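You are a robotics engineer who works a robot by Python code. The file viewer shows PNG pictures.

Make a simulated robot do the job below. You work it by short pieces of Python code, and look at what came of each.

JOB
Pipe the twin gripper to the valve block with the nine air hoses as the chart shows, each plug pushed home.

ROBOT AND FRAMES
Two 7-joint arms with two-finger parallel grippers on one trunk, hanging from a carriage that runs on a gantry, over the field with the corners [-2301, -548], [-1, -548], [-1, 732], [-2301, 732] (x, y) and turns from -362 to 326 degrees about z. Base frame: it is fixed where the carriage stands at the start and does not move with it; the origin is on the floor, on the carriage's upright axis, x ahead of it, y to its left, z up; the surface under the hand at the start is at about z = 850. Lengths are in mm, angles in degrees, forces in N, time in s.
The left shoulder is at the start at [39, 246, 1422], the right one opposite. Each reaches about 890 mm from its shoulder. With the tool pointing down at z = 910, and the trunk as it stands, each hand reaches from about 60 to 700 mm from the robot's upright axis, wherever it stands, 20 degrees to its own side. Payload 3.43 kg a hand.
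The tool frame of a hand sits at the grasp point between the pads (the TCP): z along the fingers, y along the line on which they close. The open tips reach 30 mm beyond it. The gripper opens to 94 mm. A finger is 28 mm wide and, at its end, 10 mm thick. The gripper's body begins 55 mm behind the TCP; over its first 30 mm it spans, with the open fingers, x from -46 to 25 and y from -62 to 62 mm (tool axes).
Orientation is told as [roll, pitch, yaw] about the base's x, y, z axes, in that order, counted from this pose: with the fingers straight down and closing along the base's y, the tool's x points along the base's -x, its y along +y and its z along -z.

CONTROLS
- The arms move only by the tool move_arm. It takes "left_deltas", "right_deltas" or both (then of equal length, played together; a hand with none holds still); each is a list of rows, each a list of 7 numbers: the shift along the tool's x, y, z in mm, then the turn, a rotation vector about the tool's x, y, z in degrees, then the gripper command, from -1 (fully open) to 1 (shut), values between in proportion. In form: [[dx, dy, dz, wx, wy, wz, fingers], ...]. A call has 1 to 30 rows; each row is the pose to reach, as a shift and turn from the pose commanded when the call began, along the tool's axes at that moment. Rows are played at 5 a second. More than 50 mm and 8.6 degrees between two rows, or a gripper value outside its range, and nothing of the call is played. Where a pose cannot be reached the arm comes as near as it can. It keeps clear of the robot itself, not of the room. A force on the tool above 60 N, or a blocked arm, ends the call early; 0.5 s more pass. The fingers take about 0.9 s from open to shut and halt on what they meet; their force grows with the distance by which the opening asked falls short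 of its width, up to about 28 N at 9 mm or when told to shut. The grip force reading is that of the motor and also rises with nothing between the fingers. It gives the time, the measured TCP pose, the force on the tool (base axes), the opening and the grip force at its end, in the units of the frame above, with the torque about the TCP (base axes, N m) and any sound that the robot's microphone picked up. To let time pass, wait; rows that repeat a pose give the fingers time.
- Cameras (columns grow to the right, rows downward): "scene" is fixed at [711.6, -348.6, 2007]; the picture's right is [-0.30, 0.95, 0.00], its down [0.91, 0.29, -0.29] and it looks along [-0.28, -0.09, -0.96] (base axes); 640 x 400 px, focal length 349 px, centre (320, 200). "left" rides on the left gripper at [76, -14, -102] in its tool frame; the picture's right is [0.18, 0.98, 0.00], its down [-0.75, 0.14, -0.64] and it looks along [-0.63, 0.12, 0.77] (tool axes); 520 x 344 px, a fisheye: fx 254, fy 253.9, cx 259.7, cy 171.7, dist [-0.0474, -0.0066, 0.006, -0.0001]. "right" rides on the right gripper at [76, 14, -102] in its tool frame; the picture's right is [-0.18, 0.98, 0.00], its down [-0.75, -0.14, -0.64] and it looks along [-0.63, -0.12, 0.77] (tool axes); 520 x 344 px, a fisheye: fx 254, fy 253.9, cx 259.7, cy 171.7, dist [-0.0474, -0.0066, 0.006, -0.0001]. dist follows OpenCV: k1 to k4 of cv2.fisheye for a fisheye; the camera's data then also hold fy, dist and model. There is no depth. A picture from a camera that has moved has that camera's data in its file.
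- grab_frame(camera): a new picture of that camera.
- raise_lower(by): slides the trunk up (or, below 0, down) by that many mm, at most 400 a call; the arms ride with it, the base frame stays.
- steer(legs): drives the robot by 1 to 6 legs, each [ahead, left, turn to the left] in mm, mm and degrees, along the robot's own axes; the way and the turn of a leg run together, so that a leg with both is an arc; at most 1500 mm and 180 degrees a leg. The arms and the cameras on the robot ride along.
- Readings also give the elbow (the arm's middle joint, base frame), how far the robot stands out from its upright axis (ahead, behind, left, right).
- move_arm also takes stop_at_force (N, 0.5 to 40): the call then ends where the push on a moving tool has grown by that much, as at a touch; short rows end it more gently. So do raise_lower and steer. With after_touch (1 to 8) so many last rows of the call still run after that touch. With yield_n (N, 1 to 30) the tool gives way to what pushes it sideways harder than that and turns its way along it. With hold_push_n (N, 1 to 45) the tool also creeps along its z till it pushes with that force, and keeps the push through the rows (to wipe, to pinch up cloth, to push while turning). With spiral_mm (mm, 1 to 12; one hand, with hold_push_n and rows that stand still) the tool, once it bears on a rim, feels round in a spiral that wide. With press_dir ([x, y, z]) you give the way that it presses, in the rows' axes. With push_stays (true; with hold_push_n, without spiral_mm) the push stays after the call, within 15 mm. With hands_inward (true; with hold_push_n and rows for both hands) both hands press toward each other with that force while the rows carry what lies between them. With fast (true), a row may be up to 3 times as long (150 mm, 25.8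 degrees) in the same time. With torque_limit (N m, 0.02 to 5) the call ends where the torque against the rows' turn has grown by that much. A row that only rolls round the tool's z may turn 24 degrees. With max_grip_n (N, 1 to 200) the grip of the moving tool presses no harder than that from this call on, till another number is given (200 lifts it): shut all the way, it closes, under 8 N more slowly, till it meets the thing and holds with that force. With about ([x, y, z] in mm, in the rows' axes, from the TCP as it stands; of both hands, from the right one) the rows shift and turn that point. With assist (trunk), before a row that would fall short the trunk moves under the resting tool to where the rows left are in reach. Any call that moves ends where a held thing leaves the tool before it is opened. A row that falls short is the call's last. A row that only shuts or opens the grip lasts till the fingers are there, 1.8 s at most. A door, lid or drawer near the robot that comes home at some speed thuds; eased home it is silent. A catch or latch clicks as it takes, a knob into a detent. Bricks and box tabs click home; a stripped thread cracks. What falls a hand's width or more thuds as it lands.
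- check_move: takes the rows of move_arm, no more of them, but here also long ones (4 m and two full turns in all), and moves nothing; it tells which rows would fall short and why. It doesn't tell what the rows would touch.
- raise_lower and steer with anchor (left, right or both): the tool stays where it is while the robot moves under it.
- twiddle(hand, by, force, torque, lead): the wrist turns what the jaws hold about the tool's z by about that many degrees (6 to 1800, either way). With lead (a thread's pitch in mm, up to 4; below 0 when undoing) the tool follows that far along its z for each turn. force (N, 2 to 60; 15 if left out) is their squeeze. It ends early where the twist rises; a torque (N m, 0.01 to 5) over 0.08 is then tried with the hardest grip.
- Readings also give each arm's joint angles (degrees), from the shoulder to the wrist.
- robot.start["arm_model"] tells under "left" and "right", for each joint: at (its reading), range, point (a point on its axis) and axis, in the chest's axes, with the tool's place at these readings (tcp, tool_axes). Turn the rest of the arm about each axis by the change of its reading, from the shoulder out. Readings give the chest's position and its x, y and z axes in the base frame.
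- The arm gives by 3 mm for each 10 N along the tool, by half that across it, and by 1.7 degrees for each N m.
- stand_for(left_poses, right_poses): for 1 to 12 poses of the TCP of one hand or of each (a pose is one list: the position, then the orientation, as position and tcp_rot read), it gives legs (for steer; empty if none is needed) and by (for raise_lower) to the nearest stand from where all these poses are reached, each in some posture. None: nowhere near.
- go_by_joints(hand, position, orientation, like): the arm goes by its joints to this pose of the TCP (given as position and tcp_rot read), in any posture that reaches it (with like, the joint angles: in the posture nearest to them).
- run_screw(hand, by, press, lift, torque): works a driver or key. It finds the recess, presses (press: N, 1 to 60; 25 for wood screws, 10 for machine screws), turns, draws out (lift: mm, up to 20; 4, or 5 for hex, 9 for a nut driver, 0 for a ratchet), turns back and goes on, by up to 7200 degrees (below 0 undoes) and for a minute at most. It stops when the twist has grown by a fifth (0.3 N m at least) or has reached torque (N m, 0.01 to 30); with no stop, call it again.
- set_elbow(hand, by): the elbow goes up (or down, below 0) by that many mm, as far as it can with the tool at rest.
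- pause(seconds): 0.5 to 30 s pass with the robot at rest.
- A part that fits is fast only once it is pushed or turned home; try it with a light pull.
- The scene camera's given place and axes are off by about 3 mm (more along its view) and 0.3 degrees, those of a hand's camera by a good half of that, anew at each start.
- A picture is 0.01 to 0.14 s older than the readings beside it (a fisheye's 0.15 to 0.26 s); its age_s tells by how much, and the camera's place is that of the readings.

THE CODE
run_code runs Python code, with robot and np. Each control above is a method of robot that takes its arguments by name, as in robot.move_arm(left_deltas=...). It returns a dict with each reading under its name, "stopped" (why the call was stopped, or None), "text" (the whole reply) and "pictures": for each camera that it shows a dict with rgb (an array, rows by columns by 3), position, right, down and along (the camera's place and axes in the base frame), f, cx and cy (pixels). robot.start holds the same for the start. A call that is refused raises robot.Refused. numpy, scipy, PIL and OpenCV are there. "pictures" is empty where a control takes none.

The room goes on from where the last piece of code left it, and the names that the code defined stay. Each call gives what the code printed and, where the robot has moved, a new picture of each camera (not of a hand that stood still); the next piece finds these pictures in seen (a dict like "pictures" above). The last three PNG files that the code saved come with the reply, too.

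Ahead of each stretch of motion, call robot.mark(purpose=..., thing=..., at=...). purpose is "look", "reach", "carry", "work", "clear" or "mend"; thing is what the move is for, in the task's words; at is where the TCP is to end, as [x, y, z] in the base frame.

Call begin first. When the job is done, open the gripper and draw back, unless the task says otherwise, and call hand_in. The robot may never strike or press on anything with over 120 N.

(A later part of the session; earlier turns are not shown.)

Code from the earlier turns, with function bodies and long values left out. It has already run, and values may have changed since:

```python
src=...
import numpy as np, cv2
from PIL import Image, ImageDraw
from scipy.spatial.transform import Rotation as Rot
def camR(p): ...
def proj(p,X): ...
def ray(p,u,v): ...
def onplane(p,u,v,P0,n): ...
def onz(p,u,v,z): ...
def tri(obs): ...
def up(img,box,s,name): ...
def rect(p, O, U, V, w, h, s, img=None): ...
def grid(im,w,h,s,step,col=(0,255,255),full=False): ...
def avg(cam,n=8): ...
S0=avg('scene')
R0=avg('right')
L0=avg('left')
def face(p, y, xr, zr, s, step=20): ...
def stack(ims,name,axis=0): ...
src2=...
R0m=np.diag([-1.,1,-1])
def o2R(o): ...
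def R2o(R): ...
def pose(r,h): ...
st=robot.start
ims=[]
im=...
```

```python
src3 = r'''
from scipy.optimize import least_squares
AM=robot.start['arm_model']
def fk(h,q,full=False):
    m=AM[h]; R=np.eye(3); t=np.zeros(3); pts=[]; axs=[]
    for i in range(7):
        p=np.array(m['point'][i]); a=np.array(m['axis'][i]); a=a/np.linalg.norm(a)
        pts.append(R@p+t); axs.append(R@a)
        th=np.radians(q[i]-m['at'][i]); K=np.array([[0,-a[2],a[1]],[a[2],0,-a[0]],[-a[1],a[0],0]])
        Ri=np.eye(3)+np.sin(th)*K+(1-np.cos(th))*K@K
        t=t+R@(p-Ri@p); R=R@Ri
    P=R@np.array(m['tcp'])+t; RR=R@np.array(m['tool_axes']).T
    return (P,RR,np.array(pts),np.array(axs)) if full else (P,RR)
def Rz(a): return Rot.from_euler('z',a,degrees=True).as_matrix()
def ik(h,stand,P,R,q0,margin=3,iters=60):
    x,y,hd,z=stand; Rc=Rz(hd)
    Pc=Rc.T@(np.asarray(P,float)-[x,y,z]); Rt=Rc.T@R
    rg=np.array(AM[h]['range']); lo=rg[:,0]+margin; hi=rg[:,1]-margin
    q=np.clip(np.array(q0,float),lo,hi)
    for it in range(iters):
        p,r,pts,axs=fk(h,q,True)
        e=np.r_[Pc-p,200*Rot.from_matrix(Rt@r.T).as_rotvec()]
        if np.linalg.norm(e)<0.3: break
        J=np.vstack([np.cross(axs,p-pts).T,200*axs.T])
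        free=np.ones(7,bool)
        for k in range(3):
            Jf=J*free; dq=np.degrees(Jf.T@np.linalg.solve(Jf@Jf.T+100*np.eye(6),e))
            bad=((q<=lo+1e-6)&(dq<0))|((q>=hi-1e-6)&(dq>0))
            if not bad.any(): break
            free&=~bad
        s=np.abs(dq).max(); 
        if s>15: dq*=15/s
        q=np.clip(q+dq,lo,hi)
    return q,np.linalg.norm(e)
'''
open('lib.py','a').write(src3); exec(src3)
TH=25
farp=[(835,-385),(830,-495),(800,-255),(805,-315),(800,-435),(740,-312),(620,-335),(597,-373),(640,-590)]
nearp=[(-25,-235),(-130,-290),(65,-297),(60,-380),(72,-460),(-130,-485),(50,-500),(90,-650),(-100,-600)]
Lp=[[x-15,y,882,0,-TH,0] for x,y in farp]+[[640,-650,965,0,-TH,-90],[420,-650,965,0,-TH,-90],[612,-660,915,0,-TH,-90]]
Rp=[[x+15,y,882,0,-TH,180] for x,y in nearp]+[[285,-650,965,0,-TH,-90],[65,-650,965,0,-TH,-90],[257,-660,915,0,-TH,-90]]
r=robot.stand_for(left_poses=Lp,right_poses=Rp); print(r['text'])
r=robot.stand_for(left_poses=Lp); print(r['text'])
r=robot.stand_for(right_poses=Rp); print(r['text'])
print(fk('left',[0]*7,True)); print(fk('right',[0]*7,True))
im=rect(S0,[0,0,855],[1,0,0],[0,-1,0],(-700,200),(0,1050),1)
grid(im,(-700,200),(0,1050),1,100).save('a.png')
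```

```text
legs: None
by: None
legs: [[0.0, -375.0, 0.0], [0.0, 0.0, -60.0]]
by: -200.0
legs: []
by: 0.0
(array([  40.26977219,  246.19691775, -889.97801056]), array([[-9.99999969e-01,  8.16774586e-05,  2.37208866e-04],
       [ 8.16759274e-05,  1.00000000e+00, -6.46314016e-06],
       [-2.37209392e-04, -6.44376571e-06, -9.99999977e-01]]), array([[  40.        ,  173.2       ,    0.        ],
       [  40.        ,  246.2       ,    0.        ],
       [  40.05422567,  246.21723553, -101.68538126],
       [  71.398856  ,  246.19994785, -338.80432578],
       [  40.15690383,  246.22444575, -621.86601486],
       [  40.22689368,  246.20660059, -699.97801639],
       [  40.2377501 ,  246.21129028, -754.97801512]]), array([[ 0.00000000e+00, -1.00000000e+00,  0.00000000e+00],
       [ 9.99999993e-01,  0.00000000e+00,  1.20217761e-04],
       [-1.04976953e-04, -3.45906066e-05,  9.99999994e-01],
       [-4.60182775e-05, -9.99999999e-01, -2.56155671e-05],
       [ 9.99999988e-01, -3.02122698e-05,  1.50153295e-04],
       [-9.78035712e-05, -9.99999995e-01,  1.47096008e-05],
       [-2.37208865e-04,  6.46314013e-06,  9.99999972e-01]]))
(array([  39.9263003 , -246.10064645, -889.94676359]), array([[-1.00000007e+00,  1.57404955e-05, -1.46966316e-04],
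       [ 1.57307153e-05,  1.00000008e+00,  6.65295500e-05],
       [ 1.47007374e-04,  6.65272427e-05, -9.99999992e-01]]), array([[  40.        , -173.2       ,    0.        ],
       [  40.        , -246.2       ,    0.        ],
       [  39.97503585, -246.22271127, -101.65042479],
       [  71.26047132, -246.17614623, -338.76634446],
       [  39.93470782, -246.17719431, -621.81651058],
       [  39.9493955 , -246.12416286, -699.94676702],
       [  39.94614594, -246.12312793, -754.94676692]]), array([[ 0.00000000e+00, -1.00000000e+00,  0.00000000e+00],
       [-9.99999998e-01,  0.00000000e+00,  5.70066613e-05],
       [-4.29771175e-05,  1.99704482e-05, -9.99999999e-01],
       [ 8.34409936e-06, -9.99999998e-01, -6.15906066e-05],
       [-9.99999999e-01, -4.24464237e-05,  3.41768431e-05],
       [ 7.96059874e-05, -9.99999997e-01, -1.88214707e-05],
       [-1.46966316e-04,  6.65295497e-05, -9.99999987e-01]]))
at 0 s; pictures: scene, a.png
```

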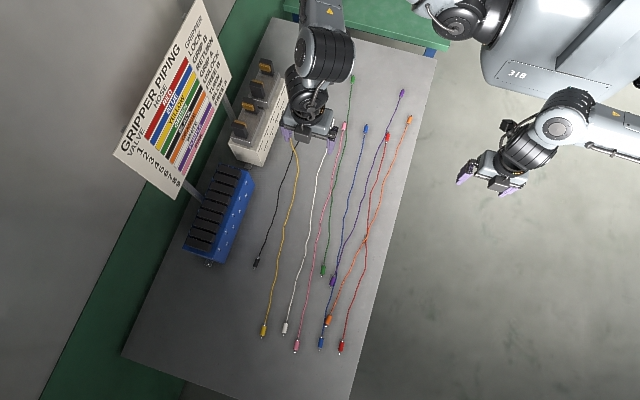

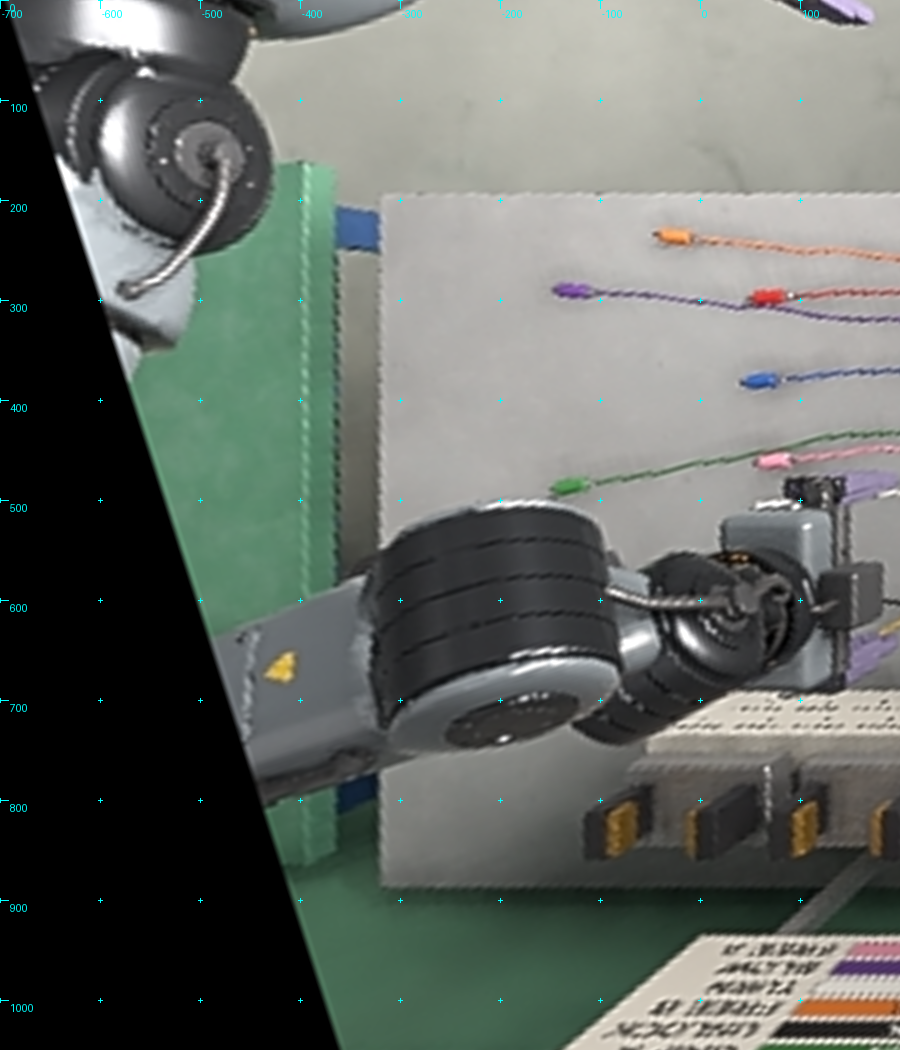

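```python
src4=r'''
def Rx_(a): c,s=np.cos(a),np.sin(a); return np.array([[1,0,0],[0,c,-s],[0,s,c]])
def Ry_(a): c,s=np.cos(a),np.sin(a); return np.array([[c,0,s],[0,1,0],[-s,0,c]])
def Rz_(a): c,s=np.cos(a),np.sin(a); return np.array([[c,-s,0],[s,c,0],[0,0,1]])
def sols(h,stand,P,R,n=72):
    # all postures, sampled over the direction of the wrist link (j5->j6) about the tool axis (= j7) and j6
    x,y,hd,z=stand; Rc=Rz(hd); Pc=Rc.T@(np.asarray(P,float)-[x,y,z]); Rt=Rc.T@R@R0m
    sg=1 if h=='left' else -1
    S=np.array([40,246.2*sg,0]); W6=Pc+Rt[:,2]*190; out=[]
    rg=np.array(AM[h]['range'])
    q6=np.radians(np.arange(-115,116,2.))
    for j7 in np.arange(-172,173,4.):
        R6=Rt@Rz_(-sg*np.radians(j7))
        # R6=R5@Ry(-q6)
        zs=np.outer(np.sin(q6),R6[:,0])+np.outer(np.cos(q6),R6[:,2])
        xs=np.outer(np.cos(q6),R6[:,0])-np.outer(np.sin(q6),R6[:,2])
        W5=W6+78.1*zs; D=S-W5; d=np.linalg.norm(D,axis=1)
        l1=np.hypot(31.3,338.8); l2=np.hypot(31.3,283.1)
        c=(l2**2+d**2-l1**2)/(2*l2*d)
        ok=np.abs(c)<1
        ang=np.arccos(np.clip(c,-1,1))+np.arctan2(31.3,283.1)
        # in the forearm frame the shoulder lies at angle ang from z toward x
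        f=(D*xs).sum(1)/d-np.sin(ang)
        for i in np.where(ok[:-1]&ok[1:]&(f[:-1]*f[1:]<0))[0]:
            t=f[i]/(f[i]-f[i+1]); a6=q6[i]+t*(q6[i+1]-q6[i])
            R5=R6@Ry_(a6); w5=W6+78.1*R5[:,2]; Dl=R5.T@(S-w5); dd=np.linalg.norm(Dl)
            an=np.arccos(np.clip((l2**2+dd**2-l1**2)/(2*l2*dd),-1,1))+np.arctan2(31.3,283.1)
            s_=np.sign(np.cos(an))
            a5=np.arctan2(s_*Dl[1],s_*Dl[2])   # R5=R4@Rx(a5)
            R4=R5@Rx_(-a5); E=w5+R4@[31.3,0,283.1]
            u=R4.T@(S-E); a4=np.arctan2(u[0],u[2])+np.arctan2(31.3,338.8)
            R3=R4@Ry_(a4)
            e=Rot.from_matrix(R3).as_euler('YXZ',degrees=True)
            for e1,e2,e3 in ((e[0],e[1],e[2]),(e[0]+180,180-e[1],e[2]+180)):
                wrap=lambda a,c0:(a-c0+180)%360-180+c0
                q=np.array([wrap(-e1,52),wrap(e2*sg,62),wrap(e3*sg,0),np.degrees(a4),np.degrees(a5)*sg,np.degrees(a6),j7])
                m=np.minimum(q-rg[:,0],rg[:,1]-q).min()
                if m>0: out.append((q,m,Rc@E+[x,y,z],E,w5,W6))
    return out
'''
open('lib.py','a').write(src4); exec(src4)
import time,warnings; warnings.filterwarnings('ignore')
np.set_printoptions(precision=1,suppress=True,linewidth=160)
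for h in ('left','right'):
    t=time.time(); P,R=pose(st,h); o=sols(h,(0,0,0,1422),P,R); print(h,len(o),time.time()-t)
    for s in o[::3]:
        p,r=fk(h,s[0]); print(s[0],round(s[1]),s[2],p+[0,0,1422]-P,round(np.degrees(Rot.from_matrix(r@R.T).magnitude()),1))
```

```text
left 7 0.038901567459106445
[ 113.4    1.3  -97.2  114.3  -74.1   18.6 -156. ] 10 [ 353.   222.8 1553.5] [-0.1  0.1  0. ] 0.0
[ 141.5   -7.3 -120.9  118.   -33.8   29.7 -144. ] 16 [ 259.6  176.6 1672.5] [-0.1  0.1 -0. ] 0.0
[ 160.1  -21.1 -135.9  119.     0.4   32.3 -132. ] 2 [ 166.3  104.1 1704.3] [-0.1  0.1 -0.1] 0.0
right 10 0.01514887809753418
[ -1.5 120.7   1.6 115.6 -75.5  27.3 120. ] 8 [  75.8 -537.2 1594.7] [-0.1  0.  -0.1] 0.0
[163.8  10.7 144.5 120.3   1.3  40.4 144. ] 2 [ 156.3 -326.8 1731.5] [-0.1 -0.  -0.1] 0.0
[147.9  -4.7 126.1 119.2  36.4  37.6 156. ] 16 [ 236.3 -243.8 1700. ] [-0.1 -0.  -0.1] 0.0
[118.3 -14.2  95.  115.1  79.8  25.6 168. ] 4 [ 337.3 -193.5 1578.9] [-0.1 -0.  -0.1] 0.0
at 0 s; pictures: none, as the robot has not moved
```

```python
def best(h,stand,p,side=True):
    o=sols(h,stand,p[:3],o2R(p[3:])); b=None
    for s in o:
        q,m,Ew,E,w5,W6=s
        if Ew[2]<1000: continue
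        def clr(X): 
            d=np.maximum(np.abs(X-[0,0,200])-[110,175,420],0); return np.linalg.norm(d)
        c=min(clr(E),clr(w5),clr(W6),clr((E+w5)/2))
        if c<70: continue
        m=min(m,q[3]-15)
        if b is None or m>b[1]: b=(q,m,Ew,c)
    return b
Rk=[Rp[i] for i in (0,1,2,5,7,8,9,10,11)]
Lk=[Lp[i] for i in (0,1,2,7,8,9,10,11)]
t=time.time(); res=[]
for y in (100,0,-100,-200,-300,-400):
  for hd in (20,0,-20,-40,-60,-80,-100):
    for z in (1422,1320,1220):
        stand=(0,y,hd,z); ms=[]
        for h,K in(('right',Rk),('left',Lk)):
            m=99
            for p in K:
                b=best(h,stand,p); m=min(m,b[1] if b else -1)
                if m<0: break
            ms.append(m)
        res.append((stand,ms))
print(time.time()-t)
for k in (0,1):
    for s,ms in sorted(res,key=lambda a:-a[1][k])[:10]: print(k,s,np.round(ms))
for s,ms in sorted(res,key=lambda a:-min(a[1]))[:5]: print('both',s,np.round(ms))
```

```text
18.518553733825684
0 (0, 100, 0, 1422) [22. -1.]
0 (0, 100, 20, 1422) [19. -1.]
0 (0, 0, 0, 1422) [18. -1.]
0 (0, 0, 20, 1422) [18. -1.]
0 (0, 100, -20, 1422) [18. -1.]
0 (0, -100, 0, 1422) [18. -1.]
0 (0, -100, -20, 1422) [17. -1.]
0 (0, -100, 20, 1422) [16. -1.]
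0 (0, 0, -20, 1422) [14. -1.]
0 (0, 0, -40, 1422) [13. -1.]
1 (0, -400, -60, 1422) [ 5. 31.]
1 (0, -300, -80, 1422) [ 0. 28.]
1 (0, -100, -100, 1320) [-1. 28.]
1 (0, -300, -60, 1320) [-1. 27.]
1 (0, -200, -80, 1320) [-1. 26.]
1 (0, -200, -80, 1422) [-1. 26.]
1 (0, -200, -100, 1422) [-1. 25.]
1 (0, 0, -100, 1220) [-1. 25.]
1 (0, -300, -60, 1422) [ 1. 22.]
1 (0, -100, -80, 1320) [-1. 22.]
both (0, -400, -60, 1422) [ 5. 31.]
both (0, -400, -80, 1422) [ 3. 21.]
both (0, -300, -60, 1422) [ 1. 22.]
both (0, -300, -80, 1422) [ 0. 28.]
both (0, 100, 20, 1422) [19. -1.]
at 0 s; pictures: none, as the robot has not moved
```

```python
def show(h,stand,p,k=6):
    o=sols(h,stand,p[:3],o2R(p[3:])); print(p,len(o))
    for s in o[::max(1,len(o)//k)]: print('   ',np.round(s[0]),round(s[1]),np.round(s[2]))
for p in [Rp[0],Rp[2],Rp[5],Rp[7],Rp[9],Rp[10]]: show('right',(0,0,0,1422),p)
print('LEFT')
for p in [Lp[0],Lp[2],Lp[7],Lp[8],Lp[9],Lp[10]]: show('left',(0,-400,-60,1422),p)
```

```text
[-10, -235, 882, 0, -25, 180] 24
    [ -61.   -2.    2.  127.  -15.  -90. -168.] 4 [-243. -237. 1233.]
    [ -59.   -9.   12.  126.  -43.  -91. -152.] 7 [-230. -197. 1221.]
    [ -51.  -20.   25.  123.  -75.  -95. -136.] 3 [-195. -145. 1197.]
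    [ 19.  57. -94. 124. -64. -44. -32.] 20 [ 108. -513. 1221.]
    [-46.  25. -36. 123.  82. -97. 140.] 2 [-168. -374. 1185.]
    [-56.  15. -20. 125.  49. -92. 156.] 10 [-218. -322. 1214.]
[80, -297, 882, 0, -25, 180] 14
    [ -35.  -22.   33.  121.  -50. -105. -168.] 1 [-125. -137. 1145.]
    [ 32.  64. -94. 120. -66. -29. -40.] 18 [ 132. -537. 1270.]
    [  67.   54. -139.  121.  -46.  -22.  -32.] 8 [ 229. -508. 1316.]
    [ -39.   23.  -19.  120.   66. -108.  140.] 7 [-137. -372. 1160.]
    [ -43.   14.   -9.  121.   46. -105.  148.] 10 [-164. -326. 1162.]
    [ -45.    7.   -1.  122.   28. -103.  156.] 12 [-177. -287. 1164.]
    [ -46.    0.    6.  123.   11. -102.  164.] 8 [-181. -251. 1163.]
[-115, -485, 882, 0, -25, 180] 40
    [ -62.   16.   43.  105.  -81.  -55. -132.] 3 [-232. -358. 1251.]
    [ 27.  -3. 120. 106.  71. -45. -16.] 13 [ 179. -255. 1112.]
    [-35. -14.  52. 107.  66. -90.  60.] 9 [-138. -189. 1137.]
    [-35. -19.  59. 110.  35. -89.  84.] 4 [-137. -161. 1144.]
    [-34. -22.  67. 112.   3. -88. 108.] 1 [-131. -147. 1145.]
    [-31. -21.  77. 111. -30. -89. 132.] 2 [-120. -151. 1137.]
    [-27. -18.  84. 108. -61. -90. 156.] 5 [-109. -171. 1125.]
[105, -650, 882, 0, -25, 180] 46
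    [ -27.   63.    6.   68.  -82.  -27. -116.] 2 [  -3. -549. 1272.]
    [ 79.  39. 146.  82.  26.  18. -36.] 1 [ 283. -472. 1347.]
    [ 56.  22. 119.  75.  63.  -2.  -8.] 21 [ 283. -396. 1237.]
    [ -14.   26.   31.   72.   72. -106.   72.] 9 [  -7. -407. 1126.]
    [ -16.   19.   43.   81.   35. -102.  100.] 13 [ -24. -374. 1113.]
    [ -14.   14.   54.   83.   -4. -101.  128.] 14 [ -20. -356. 1105.]
    [  -9.   15.   65.   79.  -42. -103.  156.] 12 [   3. -359. 1103.]
[285, -650, 965, 0, -25, -90] 84
    [ -58.   97.   12.   97.  -49.  -26. -168.] 4 [  96. -582. 1421.]
    [ 81.   5. 123.  99.  34. -18. -96.] 24 [ 368. -303. 1352.]
    [ 14.   5.  47.  92.  79. -66. -40.] 5 [ 142. -297. 1102.]
    [ -9.  16.  32.  98.  44. -85.  16.] 30 [  18. -355. 1100.]
    [-13.  17.  43. 100. -20. -85.  72.] 30 [  -8. -365. 1107.]
    [-12.  30.  42.  93. -74. -79. 128.] 10 [   2. -432. 1139.]
[65, -650, 965, 0, -25, -90] 87
    [ 143.   67.  120.  114.    4.  -31. -168.] 4 [ 117. -569. 1496.]
    [  71.   25.  128.  113.   45.  -43. -124.] 19 [ 316. -409. 1309.]
    [ 18.  -4.  90. 111.  62. -71. -68.] 19 [ 147. -254. 1099.]
    [ -1. -10.  81. 114.  20. -78. -12.] 13 [  37. -216. 1083.]
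    [-11.  -7.  84. 113. -35. -78.  44.] 16 [ -24. -233. 1088.]
    [-36.   8.  69. 110. -64. -65. 100.] 20 [-146. -321. 1147.]
    [  75.  121. -131.  114.  -28.  -35.  160.] 12 [-117. -548. 1442.]
LEFT
[820, -385, 882, 0, -25, 0] 75
    [  77.   29.  146.   61.   22.   -6. -132.] 1 [ 527. -459. 1332.]
    [ 53.  13. 101.  58.  39. -29. -84.] 36 [ 451. -482. 1224.]
    [ 28.  11.  64.  60.  30. -52. -36.] 34 [ 397. -411. 1141.]
    [ 11.  19.  45.  63.   1. -60.  12.] 42 [ 389. -318. 1120.]
    [  2.  35.  27.  60. -28. -53.  60.] 56 [ 431. -241. 1154.]
    [  6.  59. -17.  58. -39. -31. 108.] 45 [ 505. -211. 1244.]
    [  67.   67. -126.   61.  -24.   -7.  156.] 16 [ 563. -277. 1346.]
[785, -255, 882, 0, -25, 0] 80
    [  76.   38.  145.   71.   29.  -18. -144.] 2 [ 548. -407. 1334.]
    [ 46.  16. 105.  69.  39. -44. -92.] 39 [ 449. -445. 1196.]
    [ 20.  10.  79.  72.  18. -61. -40.] 33 [ 370. -371. 1116.]
    [  1.  16.  64.  72. -16. -61.  12.] 39 [ 348. -269. 1105.]
    [-17.  35.  42.  69. -38. -46.  64.] 46 [ 387. -157. 1161.]
    [-29.  57.  16.  69. -37. -27. 100.] 37 [ 451. -114. 1251.]
    [  54.   83. -118.   72.  -13.   -9.  148.] 24 [ 545. -185. 1370.]
[582, -373, 882, 0, -25, 0] 57
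    [  78.   -2.  144.  108.   15.  -41. -116.] 3 [ 404. -590. 1325.]
    [ -4. -21.  51. 108.  25. -62. -20.] 2 [ 148. -357. 1096.]
    [-20.  -7.  36. 109.  10. -65.  16.] 16 [ 167. -241. 1096.]
    [-30.   9.  27. 109.  -9. -65.  52.] 32 [ 221. -154. 1121.]
    [-36.  29.  18. 108. -24. -62.  88.] 30 [ 309.  -96. 1170.]
    [-39.  55.   2. 108. -31. -55. 124.] 27 [ 428.  -90. 1253.]
    [ 37.  81. -96. 108. -25. -46. 160.] 12 [ 543. -186. 1356.]
[625, -590, 882, 0, -25, 0] 60
    [  80.   44. -135.   82.  -43.  -25. -168.] 4 [ 549. -421. 1356.]
    [ 19. -15.  34.  80.  54. -48. -28.] 8 [ 240. -462. 1117.]
    [  6.   6.   5.  82.  43. -68.  12.] 29 [ 299. -349. 1090.]
    [  1.  19.  -2.  85.  12. -74.  52.] 41 [ 348. -291. 1102.]
    [  3.  30.  -7.  84. -23. -73.  92.] 42 [ 400. -272. 1128.]
    [ 15.  43. -28.  81. -49. -63. 132.] 35 [ 472. -283. 1181.]
[640, -650, 965, 0, -25, -90] 72
    [  53.  -10.   70.   70.   81.  -63. -168.] 3 [ 347. -565. 1225.]
    [  31.   -7.   41.   79.   53.  -88. -120.] 16 [ 312. -488. 1142.]
    [ 25.  -8.  48.  85.  -3. -90. -72.] 15 [ 292. -467. 1125.]
    [ 27.  -2.  54.  78. -58. -88. -24.] 21 [ 329. -452. 1127.]
    [ 20.  23.  23.  71. -80. -57.  24.] 4 [ 421. -354. 1141.]
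    [ 59.  65. -86.  81. -40.  -2.  72.] 44 [ 562. -294. 1335.]
[420, -650, 965, 0, -25, -90] 23
    [   3.  -20.   10.  109.   80.  -87. -124.] 3 [ 162. -406. 1103.]
    [   0.  -21.   10.  111.   67.  -87. -112.] 2 [ 150. -396. 1103.]
    [  -2.  -22.   12.  113.   53.  -86. -100.] 1 [ 138. -387. 1104.]
    [ -2.  19.   4. 109. -80. -59.  56.] 4 [ 339. -275. 1101.]
    [  3.  38. -16. 111. -67. -47.  68.] 17 [ 431. -247. 1153.]
    [ 19.  55. -44. 113. -53. -38.  80.] 31 [ 508. -257. 1229.]
    [ 54.  62. -90. 114. -38. -31.  92.] 30 [ 556. -300. 1313.]
    [  88.   54. -133.  115.  -23.  -27.  104.] 14 [ 568. -367. 1393.]
at 0 s; pictures: none, as the robot has not moved
```

```python
t=time.time(); res=[]
for x in (0,-100):
 for y in (100,50,0,-50,-100):
  for hd in (-70,-80,-90,-100,-110):
    for z in (1422,1350,1280,1210):
        stand=(x,y,hd,z); ms=[]
        for h,K in(('left',Rk),('left',Lk)):
            m=99
            for p in K:
                b=best(h,stand,p); m=min(m,b[1] if b else -1)
                if m<0: break
            ms.append(m)
        res.append((stand,ms))
print(time.time()-t)
for k in (0,1):
    for s,ms in sorted(res,key=lambda a:-a[1][k])[:8]: print(k,s,np.round(ms))
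for s,ms in sorted(res,key=lambda a:-min(a[1]))[:8]: print('both',s,np.round(ms))
```

```text
34.31698250770569
0 (0, -50, -100, 1422) [28. -1.]
0 (0, 0, -110, 1422) [27. -1.]
0 (-100, 0, -100, 1422) [24. -1.]
0 (0, -100, -90, 1422) [24. -1.]
0 (0, -100, -100, 1422) [24. 13.]
0 (0, -50, -110, 1422) [24. -1.]
0 (-100, -100, -80, 1422) [24. -1.]
0 (-100, -100, -90, 1422) [23. -1.]
1 (0, -100, -100, 1350) [11. 31.]
1 (0, -100, -110, 1350) [ 8. 29.]
1 (0, -100, -90, 1350) [15. 28.]
1 (0, -50, -110, 1280) [-1. 28.]
1 (0, -50, -100, 1280) [-1. 28.]
1 (0, 0, -110, 1210) [-1. 27.]
1 (0, 0, -110, 1280) [ 4. 27.]
1 (0, -50, -110, 1350) [11. 26.]
both (0, -100, -110, 1422) [21. 16.]
both (0, -50, -100, 1350) [15. 22.]
both (0, -100, -90, 1350) [15. 28.]
both (0, -100, -80, 1350) [14. 13.]
both (0, -100, -100, 1422) [24. 13.]
both (0, -50, -110, 1350) [11. 26.]
both (0, -100, -100, 1350) [11. 31.]
both (0, -50, -90, 1280) [ 9. 18.]
at 0 s; pictures: none, as the robot has not moved
```

```python
for p in [Rp[0],Rp[1],Rp[2],Rp[5],Rp[7],Rp[9],Rp[10],Lp[0],Lp[1],Lp[7],Lp[9],Lp[10]]: show('left',(0,-100,-95,1370),p,7)
```

```text
[-10, -235, 882, 0, -25, 180] 53
    [ -57.  -22.  -27.  127.   30.  -71. -116.] 1 [ 123.   93. 1177.]
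    [-53. -11. -27. 127.  11. -73. -88.] 12 [ 187.   93. 1151.]
    [-49.  -2. -26. 127. -10. -73. -60.] 17 [ 239.   76. 1126.]
    [-42.   8. -27. 127. -29. -71. -32.] 17 [ 290.   40. 1100.]
    [-30.  19. -35. 126. -42. -68.  -4.] 18 [ 348.  -28. 1075.]
    [ -8.  32. -56. 126. -45. -63.  24.] 18 [ 403. -149. 1071.]
    [ 30.  36. -96. 127. -36. -56.  52.] 17 [ 405. -319. 1116.]
    [  66.   17. -135.  127.  -19.  -50.   80.] 12 [ 296. -461. 1218.]
[-115, -290, 882, 0, -25, 180] 60
    [ -35.  -21.  -41.  110.   55.  -71. -116.] 2 [ 113.    7. 1104.]
    [-30.  -9. -45. 112.  34. -76. -84.] 14 [ 179.  -11. 1071.]
    [-26.  -2. -44. 113.   4. -77. -52.] 21 [ 219.  -31. 1057.]
    [-20.   2. -42. 112. -26. -77. -20.] 25 [ 241.  -65. 1044.]
    [-10.   7. -46. 110. -51. -73.  12.] 30 [ 262. -126. 1032.]
    [ 10.  14. -64. 109. -60. -63.  44.] 24 [ 292. -240. 1043.]
    [  47.   15. -101.  111.  -48.  -47.   76.] 33 [ 276. -405. 1135.]
    [  82.   -9. -137.  112.  -23.  -34.  108.] 10 [ 142. -479. 1301.]
[80, -297, 882, 0, -25, 180] 14
    [ -35.  -15.  -19.  126.   82.  -92. -160.] 2 [ 157.    7. 1087.]
    [ -39.  -21.  -15.  128.   65.  -89. -152.] 2 [ 126.   22. 1108.]
    [-21.  29. -22. 127. -73. -52.  24.] 11 [ 402.  -94. 1077.]
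    [ -7.  44. -43. 128. -58. -47.  32.] 16 [ 463. -171. 1112.]
    [ 16.  53. -71. 129. -44. -43.  40.] 15 [ 488. -255. 1154.]
    [  44.   53. -104.  129.  -30.  -40.   48.] 15 [ 480. -336. 1201.]
    [  66.   45. -131.  130.  -17.  -38.   56.] 14 [ 443. -407. 1248.]
[-115, -485, 882, 0, -25, 180] 43
    [ -5. -23. -17.  92.  -2. -85. -68.] 0 [ 103. -150. 1060.]
    [ -3. -21. -13.  91. -29. -84. -44.] 2 [ 113. -163. 1055.]
    [  1. -18. -12.  87. -53. -82. -20.] 5 [ 127. -189. 1051.]
    [  8. -12. -17.  84. -70. -75.   4.] 11 [ 158. -230. 1048.]
    [ 20.   2. -38.  83. -73. -57.  28.] 11 [ 222. -300. 1060.]
    [ 44.  14. -74.  86. -60. -32.  52.] 24 [ 276. -404. 1134.]
    [  72.   11. -113.   90.  -38.  -13.   76.] 34 [ 253. -481. 1253.]
    [  92.   -5. -144.   92.  -11.   -5.  100.] 3 [ 166. -493. 1355.]
[105, -650, 882, 0, -25, 180] 56
    [  32.  -18.   16.   62.   78.  -92. -168.] 4 [ 129. -350. 1111.]
    [  24.  -18.   13.   73.   45.  -95. -136.] 5 [ 133. -311. 1085.]
    [  20.  -19.   21.   78.    6.  -95. -104.] 4 [ 130. -293. 1077.]
    [ 23. -19.  30.  75. -35. -95. -72.] 4 [ 134. -303. 1080.]
    [ 28. -14.  35.  65. -70. -94. -40.] 9 [ 160. -333. 1088.]
    [ 45.  28. -51.  65. -71. -17.  20.] 13 [ 357. -405. 1163.]
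    [  77.   32. -117.   75.  -36.   14.   52.] 30 [ 369. -466. 1290.]
[285, -650, 965, 0, -25, -90] 55
    [ 106.  -19.  146.  105.   31.  -20. -164.] 1 [ 123. -473. 1436.]
    [ 13.  -3.   4. 101.  64. -86. -64.] 20 [ 218. -263. 1046.]
    [  8.  -2.   7. 105.  33. -86. -36.] 21 [ 226. -236. 1038.]
    [  6.  -2.  14. 106.  -1. -86.  -8.] 21 [ 229. -226. 1036.]
    [  8.  -2.  20. 104. -36. -86.  20.] 21 [ 235. -237. 1038.]
    [ 12.   1.  23. 100. -66. -85.  48.] 18 [ 253. -261. 1045.]
    [ 17.  32.  -6.  98. -81. -62.  96.] 3 [ 406. -290. 1101.]
    [ 59.  60. -79. 102. -56. -34. 124.] 28 [ 504. -357. 1275.]
[65, -650, 965, 0, -25, -90] 51
    [ 20.  -6. -31.  89.  83. -80. -48.] 1 [ 176. -296. 1065.]
    [ 19.   3. -37.  93.  62. -87. -20.] 22 [ 228. -295. 1057.]
    [ 16.   7. -34.  98.  31. -88.   8.] 27 [ 253. -282. 1052.]
    [ 15.   7. -27.  99.  -4. -88.  36.] 27 [ 261. -278. 1051.]
    [ 17.   7. -21.  97. -38. -88.  64.] 27 [ 259. -291. 1056.]
    [ 23.   7. -20.  92. -67. -86.  92.] 17 [ 258. -320. 1069.]
    [ 46.  23. -55.  89. -81. -60. 136.] 3 [ 328. -415. 1161.]
    [  87.   23. -115.   94.  -58.  -29.  164.] 8 [ 318. -491. 1339.]
[820, -385, 882, 0, -25, 0] 81
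    [  82.   50.  146.   61.   20.    4. -120.] 1 [ 493. -384. 1315.]
    [ 55.  33. 111.  55.  46. -19. -76.] 36 [ 433. -392. 1209.]
    [ 28.  27.  77.  55.  46. -51. -32.] 38 [ 409. -317. 1118.]
    [  8.  27.  62.  61.  19. -67.  12.] 48 [ 416. -232. 1087.]
    [ -5.  34.  56.  62. -17. -67.  56.] 48 [ 451. -176. 1102.]
    [ 167.  136. -133.   57.  -39.  -58.   88.] 3 [ 493. -154. 1141.]
    [-19.  54.  32.  54. -48. -45. 112.] 36 [ 529. -152. 1188.]
    [-15.  80. -23.  56. -42. -12. 156.] 16 [ 571. -200. 1293.]
[815, -495, 882, 0, -25, 0] 69
    [  72.   45.  146.   40.   23.   18. -104.] 1 [ 475. -391. 1276.]
    [ 59.  41. 116.  29.  44.   3. -68.] 27 [ 466. -380. 1236.]
    [ 46.  37.  79.  25.  48. -27. -32.] 23 [ 454. -366. 1201.]
    [ 29.  34.  52.  37.  33. -55.   4.] 35 [ 440. -325. 1147.]
    [ 17.  38.  41.  43.   6. -64.  40.] 41 [ 457. -276. 1133.]
    [ 12.  47.  29.  40. -23. -60.  76.] 38 [ 492. -254. 1159.]
    [ 20.  59.  -6.  29. -44. -40. 112.] 27 [ 522. -277. 1215.]
    [ 45.  64. -74.  25. -48.  -7. 148.] 23 [ 521. -316. 1251.]
[582, -373, 882, 0, -25, 0] 79
    [ -48.   81.    6.  105.  -55.  -41. -168.] 4 [ 577. -173. 1313.]
    [ 83.   7. 135. 108.  22. -24. -96.] 12 [ 279. -494. 1307.]
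    [ 28. -13.  75. 104.  64. -49. -52.] 10 [ 181. -320. 1075.]
    [-10.   5.  34. 103.  70. -77.  -8.] 14 [ 290. -133. 1034.]
    [-22.   9.  33. 107.  32. -82.  36.] 32 [ 320.  -70. 1052.]
    [-25.  11.  41. 108. -18. -83.  80.] 32 [ 338.  -53. 1062.]
    [-25.  20.  43. 104. -61. -79. 124.] 23 [ 389.  -65. 1079.]
    [-35.  46.  27. 102. -73. -62. 164.] 8 [ 502.  -78. 1168.]
[640, -650, 965, 0, -25, -90] 70
    [  82.   25.  116.   55.   63.  -18. -168.] 4 [ 387. -464. 1318.]
    [  54.   18.   70.   54.   65.  -65. -128.] 19 [ 351. -433. 1196.]
    [ 39.  16.  57.  64.  34. -82. -88.] 33 [ 341. -384. 1133.]
    [ 33.  17.  60.  68.  -8. -84. -48.] 31 [ 350. -355. 1112.]
    [ 29.  25.  58.  61. -48. -78.  -8.] 36 [ 395. -333. 1119.]
    [ 22.  44.  30.  52. -69. -49.  32.] 15 [ 478. -294. 1164.]
    [ 34.  72. -42.  59. -52.  -2.  72.] 32 [ 549. -277. 1279.]
[420, -650, 965, 0, -25, -90] 72
    [  91.  -10.  122.   95.   54.  -25. -168.] 4 [ 181. -496. 1362.]
    [  32.   -6.   37.   88.   84.  -79. -116.] 0 [ 207. -359. 1095.]
    [ 20.  -3.  29.  95.  51. -87. -76.] 20 [ 226. -302. 1061.]
    [ 16.  -5.  37.  99.   3. -88. -36.] 18 [ 222. -278. 1051.]
    [ 18.  -2.  46.  96. -45. -87.   4.] 21 [ 240. -288. 1054.]
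    [ 19.   8.  42.  89. -82. -82.  44.] 2 [ 298. -299. 1064.]
    [ 21.  64. -27.  94. -59. -30.  96.] 25 [ 530. -270. 1227.]
    [-61. 139.  -1.  99.  -3.  -7. 144.] 5 [ 442. -419. 1466.]
at 0 s; pictures: none, as the robot has not moved
```

```python
print('chart corner',tri([(S0,175,199),(R0,117,201)]))
robot.mark(purpose='reach',thing='air hoses (take the stand that faces the blocks)',at=[-85,-408,1226])
r=robot.steer(legs=[[0,0,-95],[100,7,0]]); print(r['text'])
```

```text
chart corner (array([ 560.5, -817.1, 1082.3]), [array([0.5, 0.5]), array([-0.8,  0.1])])
clock: 5.4
left_position: [-93.2, -409.3, 1225.9]
left_tcp_rot: [0.0, 0.0, -95.3]
left_contact_force: [-0.1, -0.9, -0.2]
left_wrist_torque: [-0.02, 0.02, 0.03]
left_opening: 94.0
left_gripper_force: 0.0
left_joint angles: [112.6, 1.2, -96.7, 113.6, -75.1, 18.3, -156.5]
left_elbow: [185.2, -477.3, 1548.1]
right_position: [-518.1, -415.3, 1287.2]
right_tcp_rot: [-0.1, -0.1, -95.4]
right_contact_force: [0.2, -0.6, -1.2]
right_wrist_torque: [0.01, 0.01, -0.02]
right_opening: 93.8
right_gripper_force: 0.0
right_joint angles: [-3.3, 114.6, 8.3, 114.6, -83.4, 24.2, 118.5]
right_elbow: [-562.8, -125.8, 1562.7]
trunk travel left (down, up): [-575.0, 206.0]
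robot x, y, heading: [-1.6, -99.9, -95.2]
stands out: [432.0, 94.0, 306.0, 633.0]
chest position: [-3.3, -99.4, 1422.6]
chest axes: [[-0.093, -0.9957, 0.0001], [0.9957, -0.093, 0.0], [0.0, 0.0001, 1.0]]
at 5 s; pictures: scene, right, left
```

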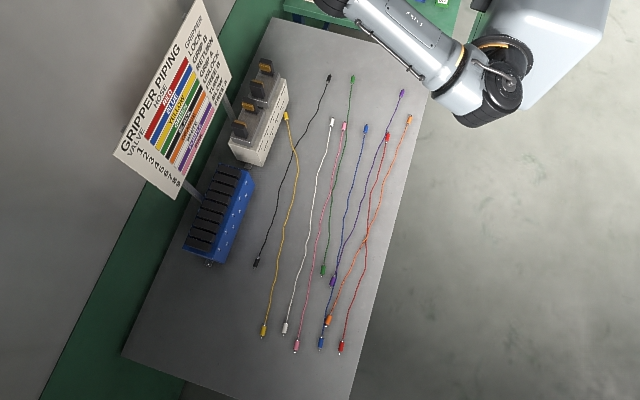

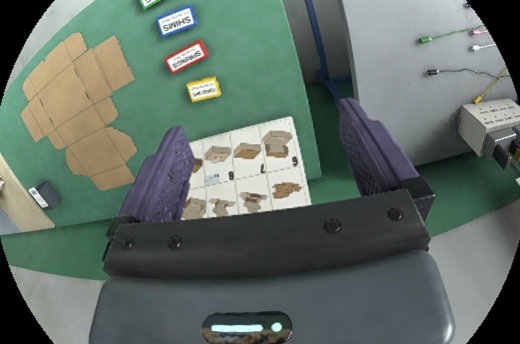

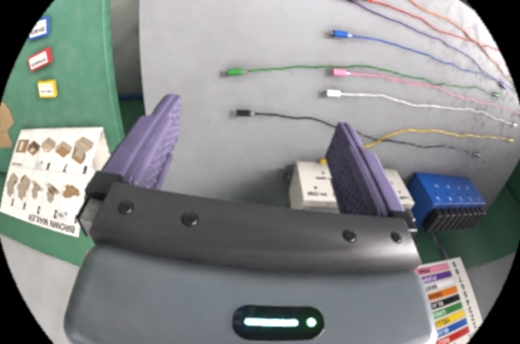

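```python
S1=avg('scene');R1=avg('right');L1=avg('left')
stack([face(p,-686,(20,340),(830,1010),3,50) for p in (S1,R1,L1)],'a.png')
def top(p,xr,yr,s,step=50,z=857):
    # columns = x, rows = -y
    im=rect(p,[0,0,z],[1,0,0],[0,-1,0],xr,(-yr[1],-yr[0]),s)
    return grid(im,xr,(-yr[1],-yr[0]),s,step)
stack([top(p,(-200,300),(-720,-200),1.6) for p in (S1,L1)],'b.png',1)
# chart
c=tri([(S0,175,199),(R0,117,201)])[0]
im=rect(S1,[0,-817,0],[-1,0,0],[0,0,-1],(-600,-100),(-1420,-1060),2.4); Image.fromarray(im).save('c.png')
```

```text
at 5 s; pictures: a.png, b.png, c.png
```

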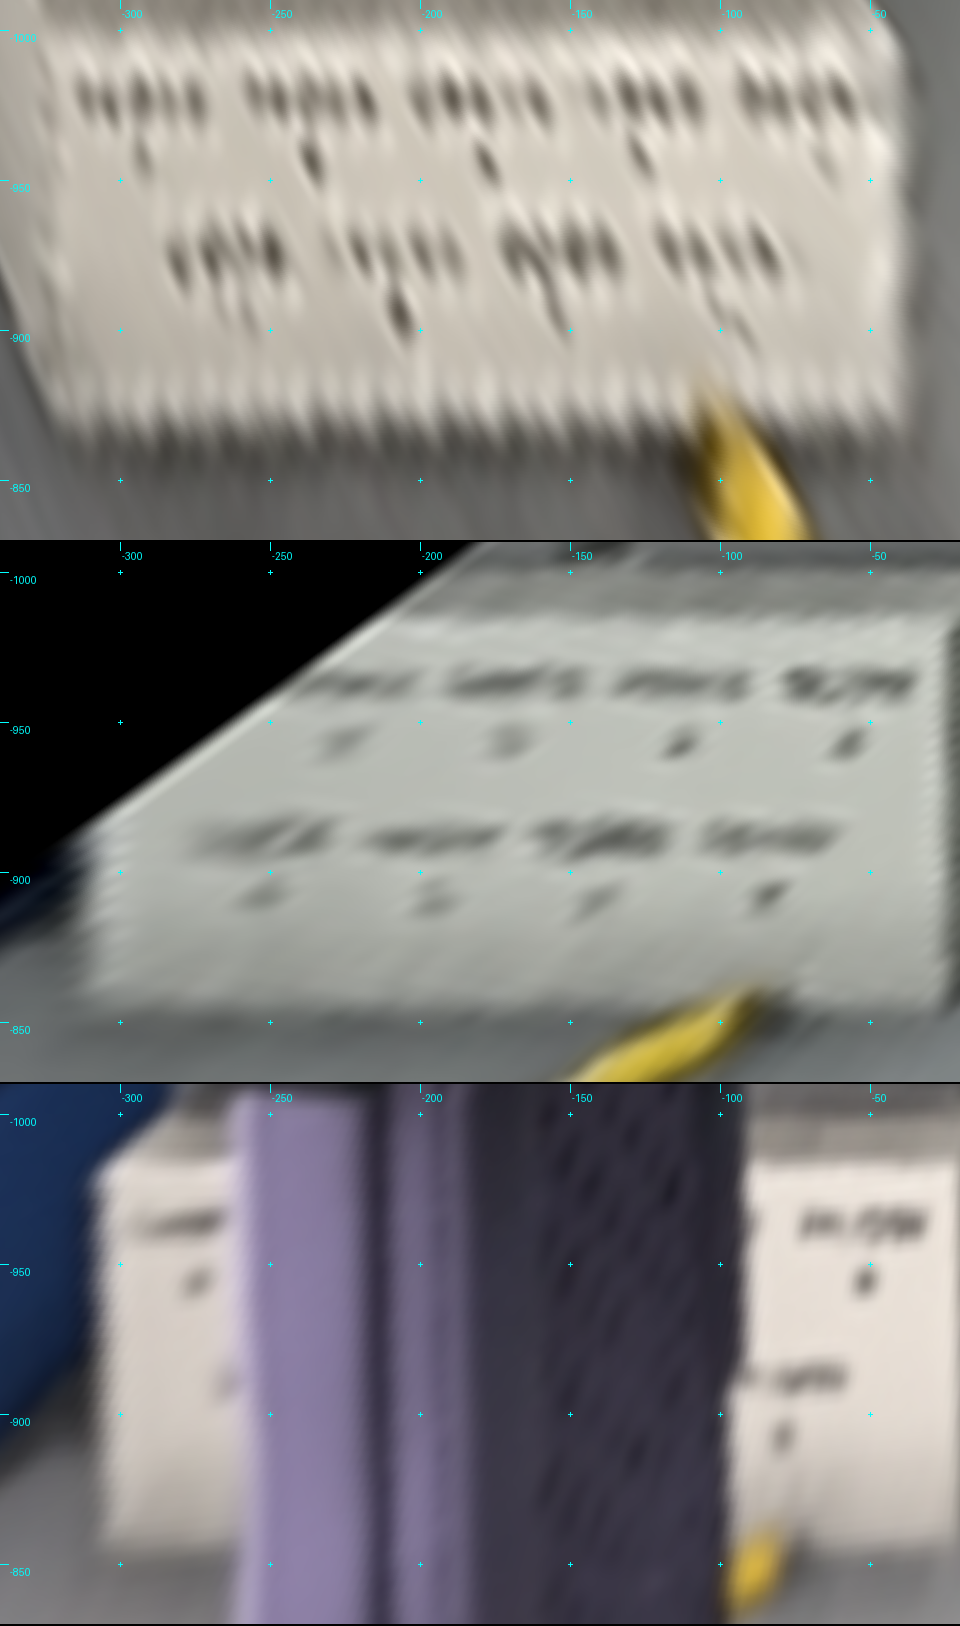

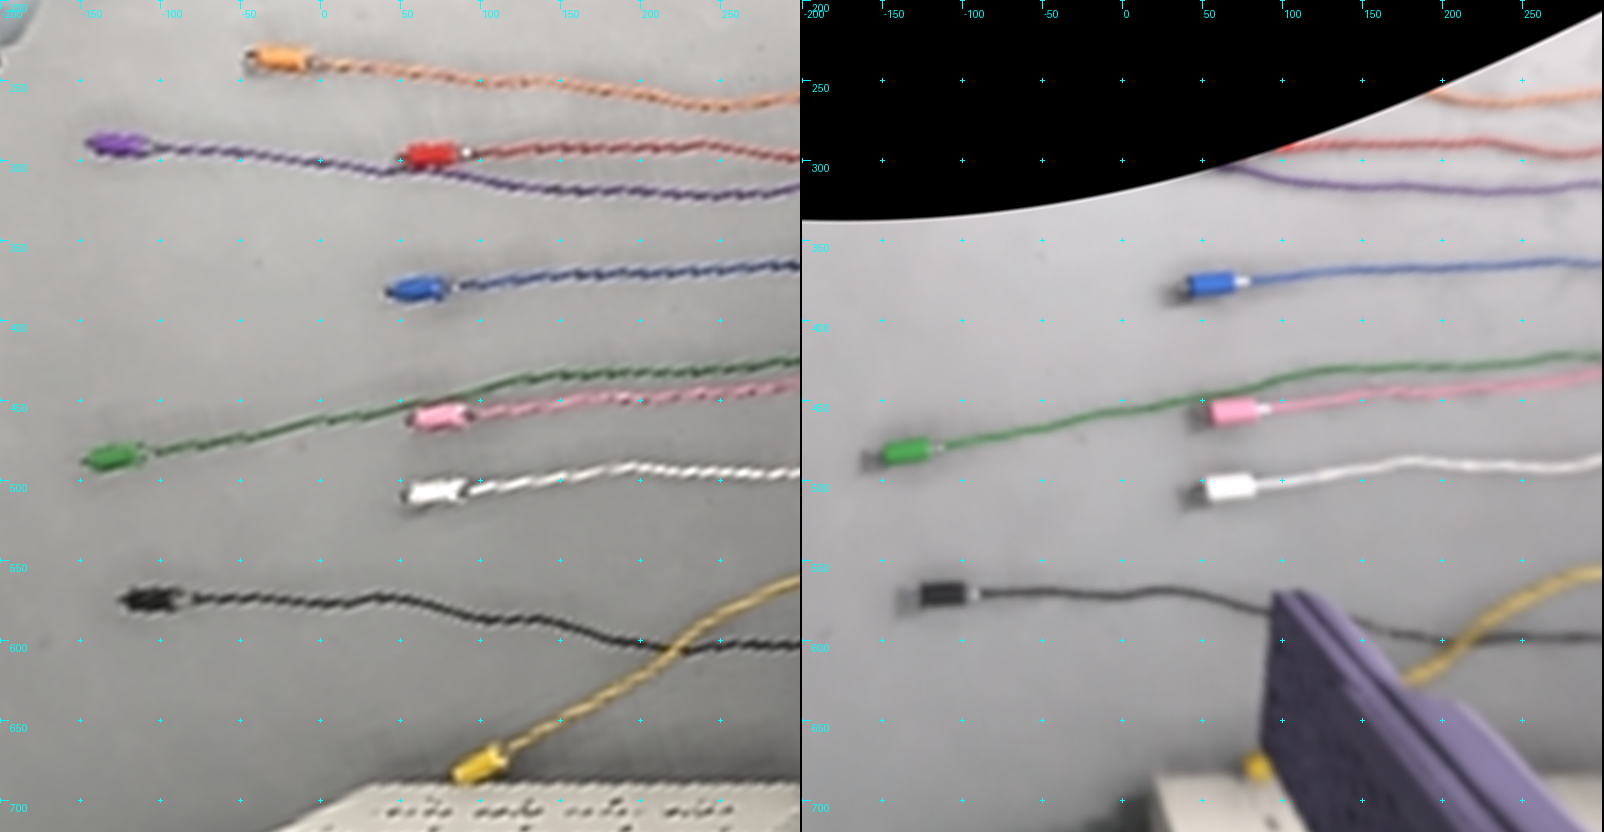

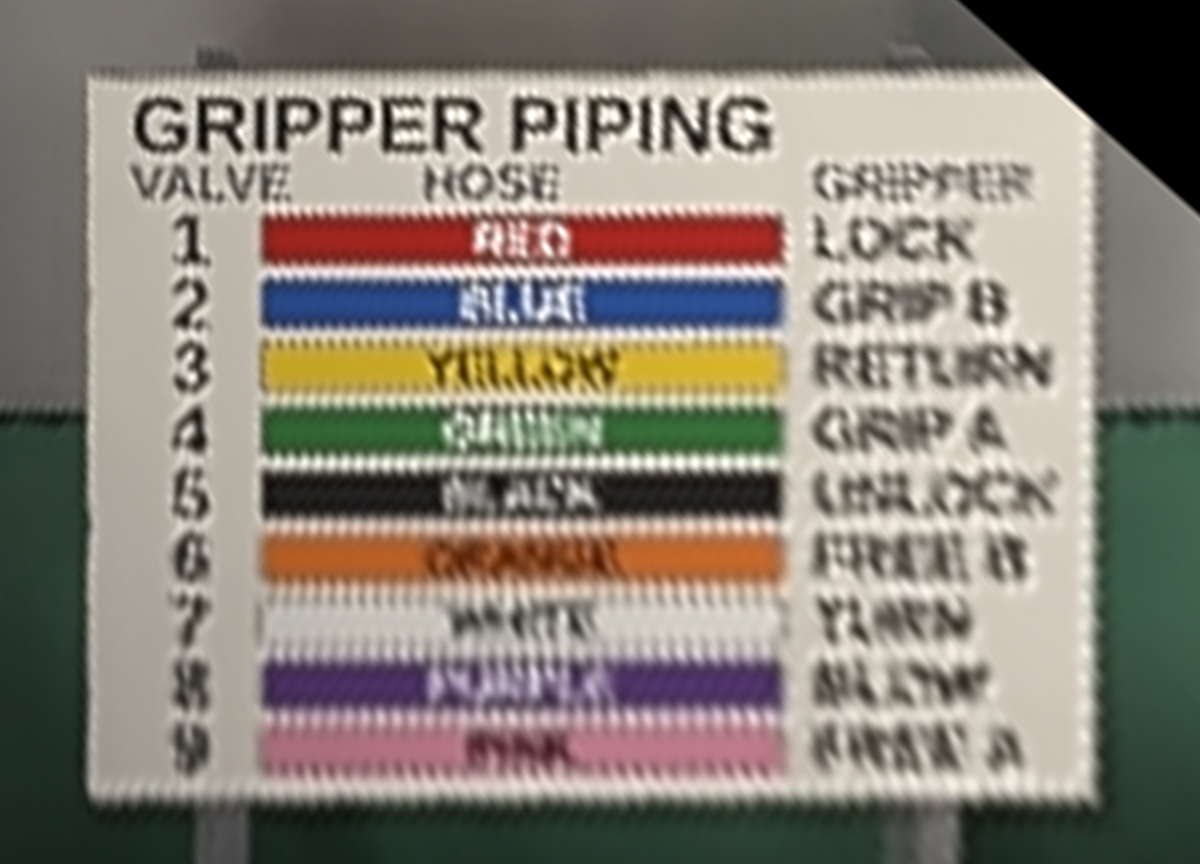

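```python
stack([top(p,(560,880),(-620,-220),2.5) for p in (S1,R0)],'a.png',1)
stand=(-3,-99.5,-95.3,1372)
P=np.array([790,-385,960.]); R=o2R([0,-25,4])
q1,e=ik('left',stand,P,R,[0,32,55,62,-10,-67,45]); print(q1,e)
q0=np.array(r['left_joint angles'])
for t in np.linspace(0,1,11):
    p,RR,pts,ax=fk('left',q0+(q1-q0)*t,True); W=lambda v:Rz(stand[2])@v+[stand[0],stand[1],stand[3]]
    print(round(t,1),W(p),R2o(Rz(stand[2])@RR),W(pts[3]))
```

```text
[ -3.5  28.1  60.5  79.9  -9.1 -83.3  48.4] 0.0033639797038057103
0.0 [ -90.8 -408.8 1175.2] [  0.1   0.1 -95.3] [ 185.5 -473.2 1499.1]
0.1 [-193.3 -393.3 1237.6] [-23.8  13.  -75.8] [ 199.9 -492.9 1441.7]
0.2 [-248.7 -429.  1335.6] [-36.9  40.5 -55.8] [ 217.6 -501.6 1381.5]
0.3 [-238.8 -523.5 1427.1] [-16.5  73.5 -11.8] [ 238.5 -498.4 1320.3]
0.4 [-157.4 -655.6 1470.5] [ 86.5  58.7 110.9] [ 262.2 -482.6 1260.4]
0.5 [ -12.8 -782.6 1442.5] [ 91.2  19.2 137.5] [ 288.  -454.2 1204.8]
0.6 [ 173.9 -857.5 1347.8] [ 82.5 -18.1 162.9] [ 315.3 -413.8 1156.4]
0.7 [ 373.7 -848.6 1215.9] [  57.3  -44.8 -153.5] [ 343.3 -362.9 1118.1]
0.8 [ 556.6 -750.3 1086.9] [ 18.  -47.3 -89.4] [ 370.9 -304.2 1092.7]
0.9 [ 699.3 -583.6  995.7] [  0.9 -34.1 -38.5] [ 397.3 -241.  1081.6]
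1.0 [ 790. -385.  960.] [ -0. -25.   4.] [ 421.6 -177.1 1085.6]
at 5 s; pictures: a.png
```

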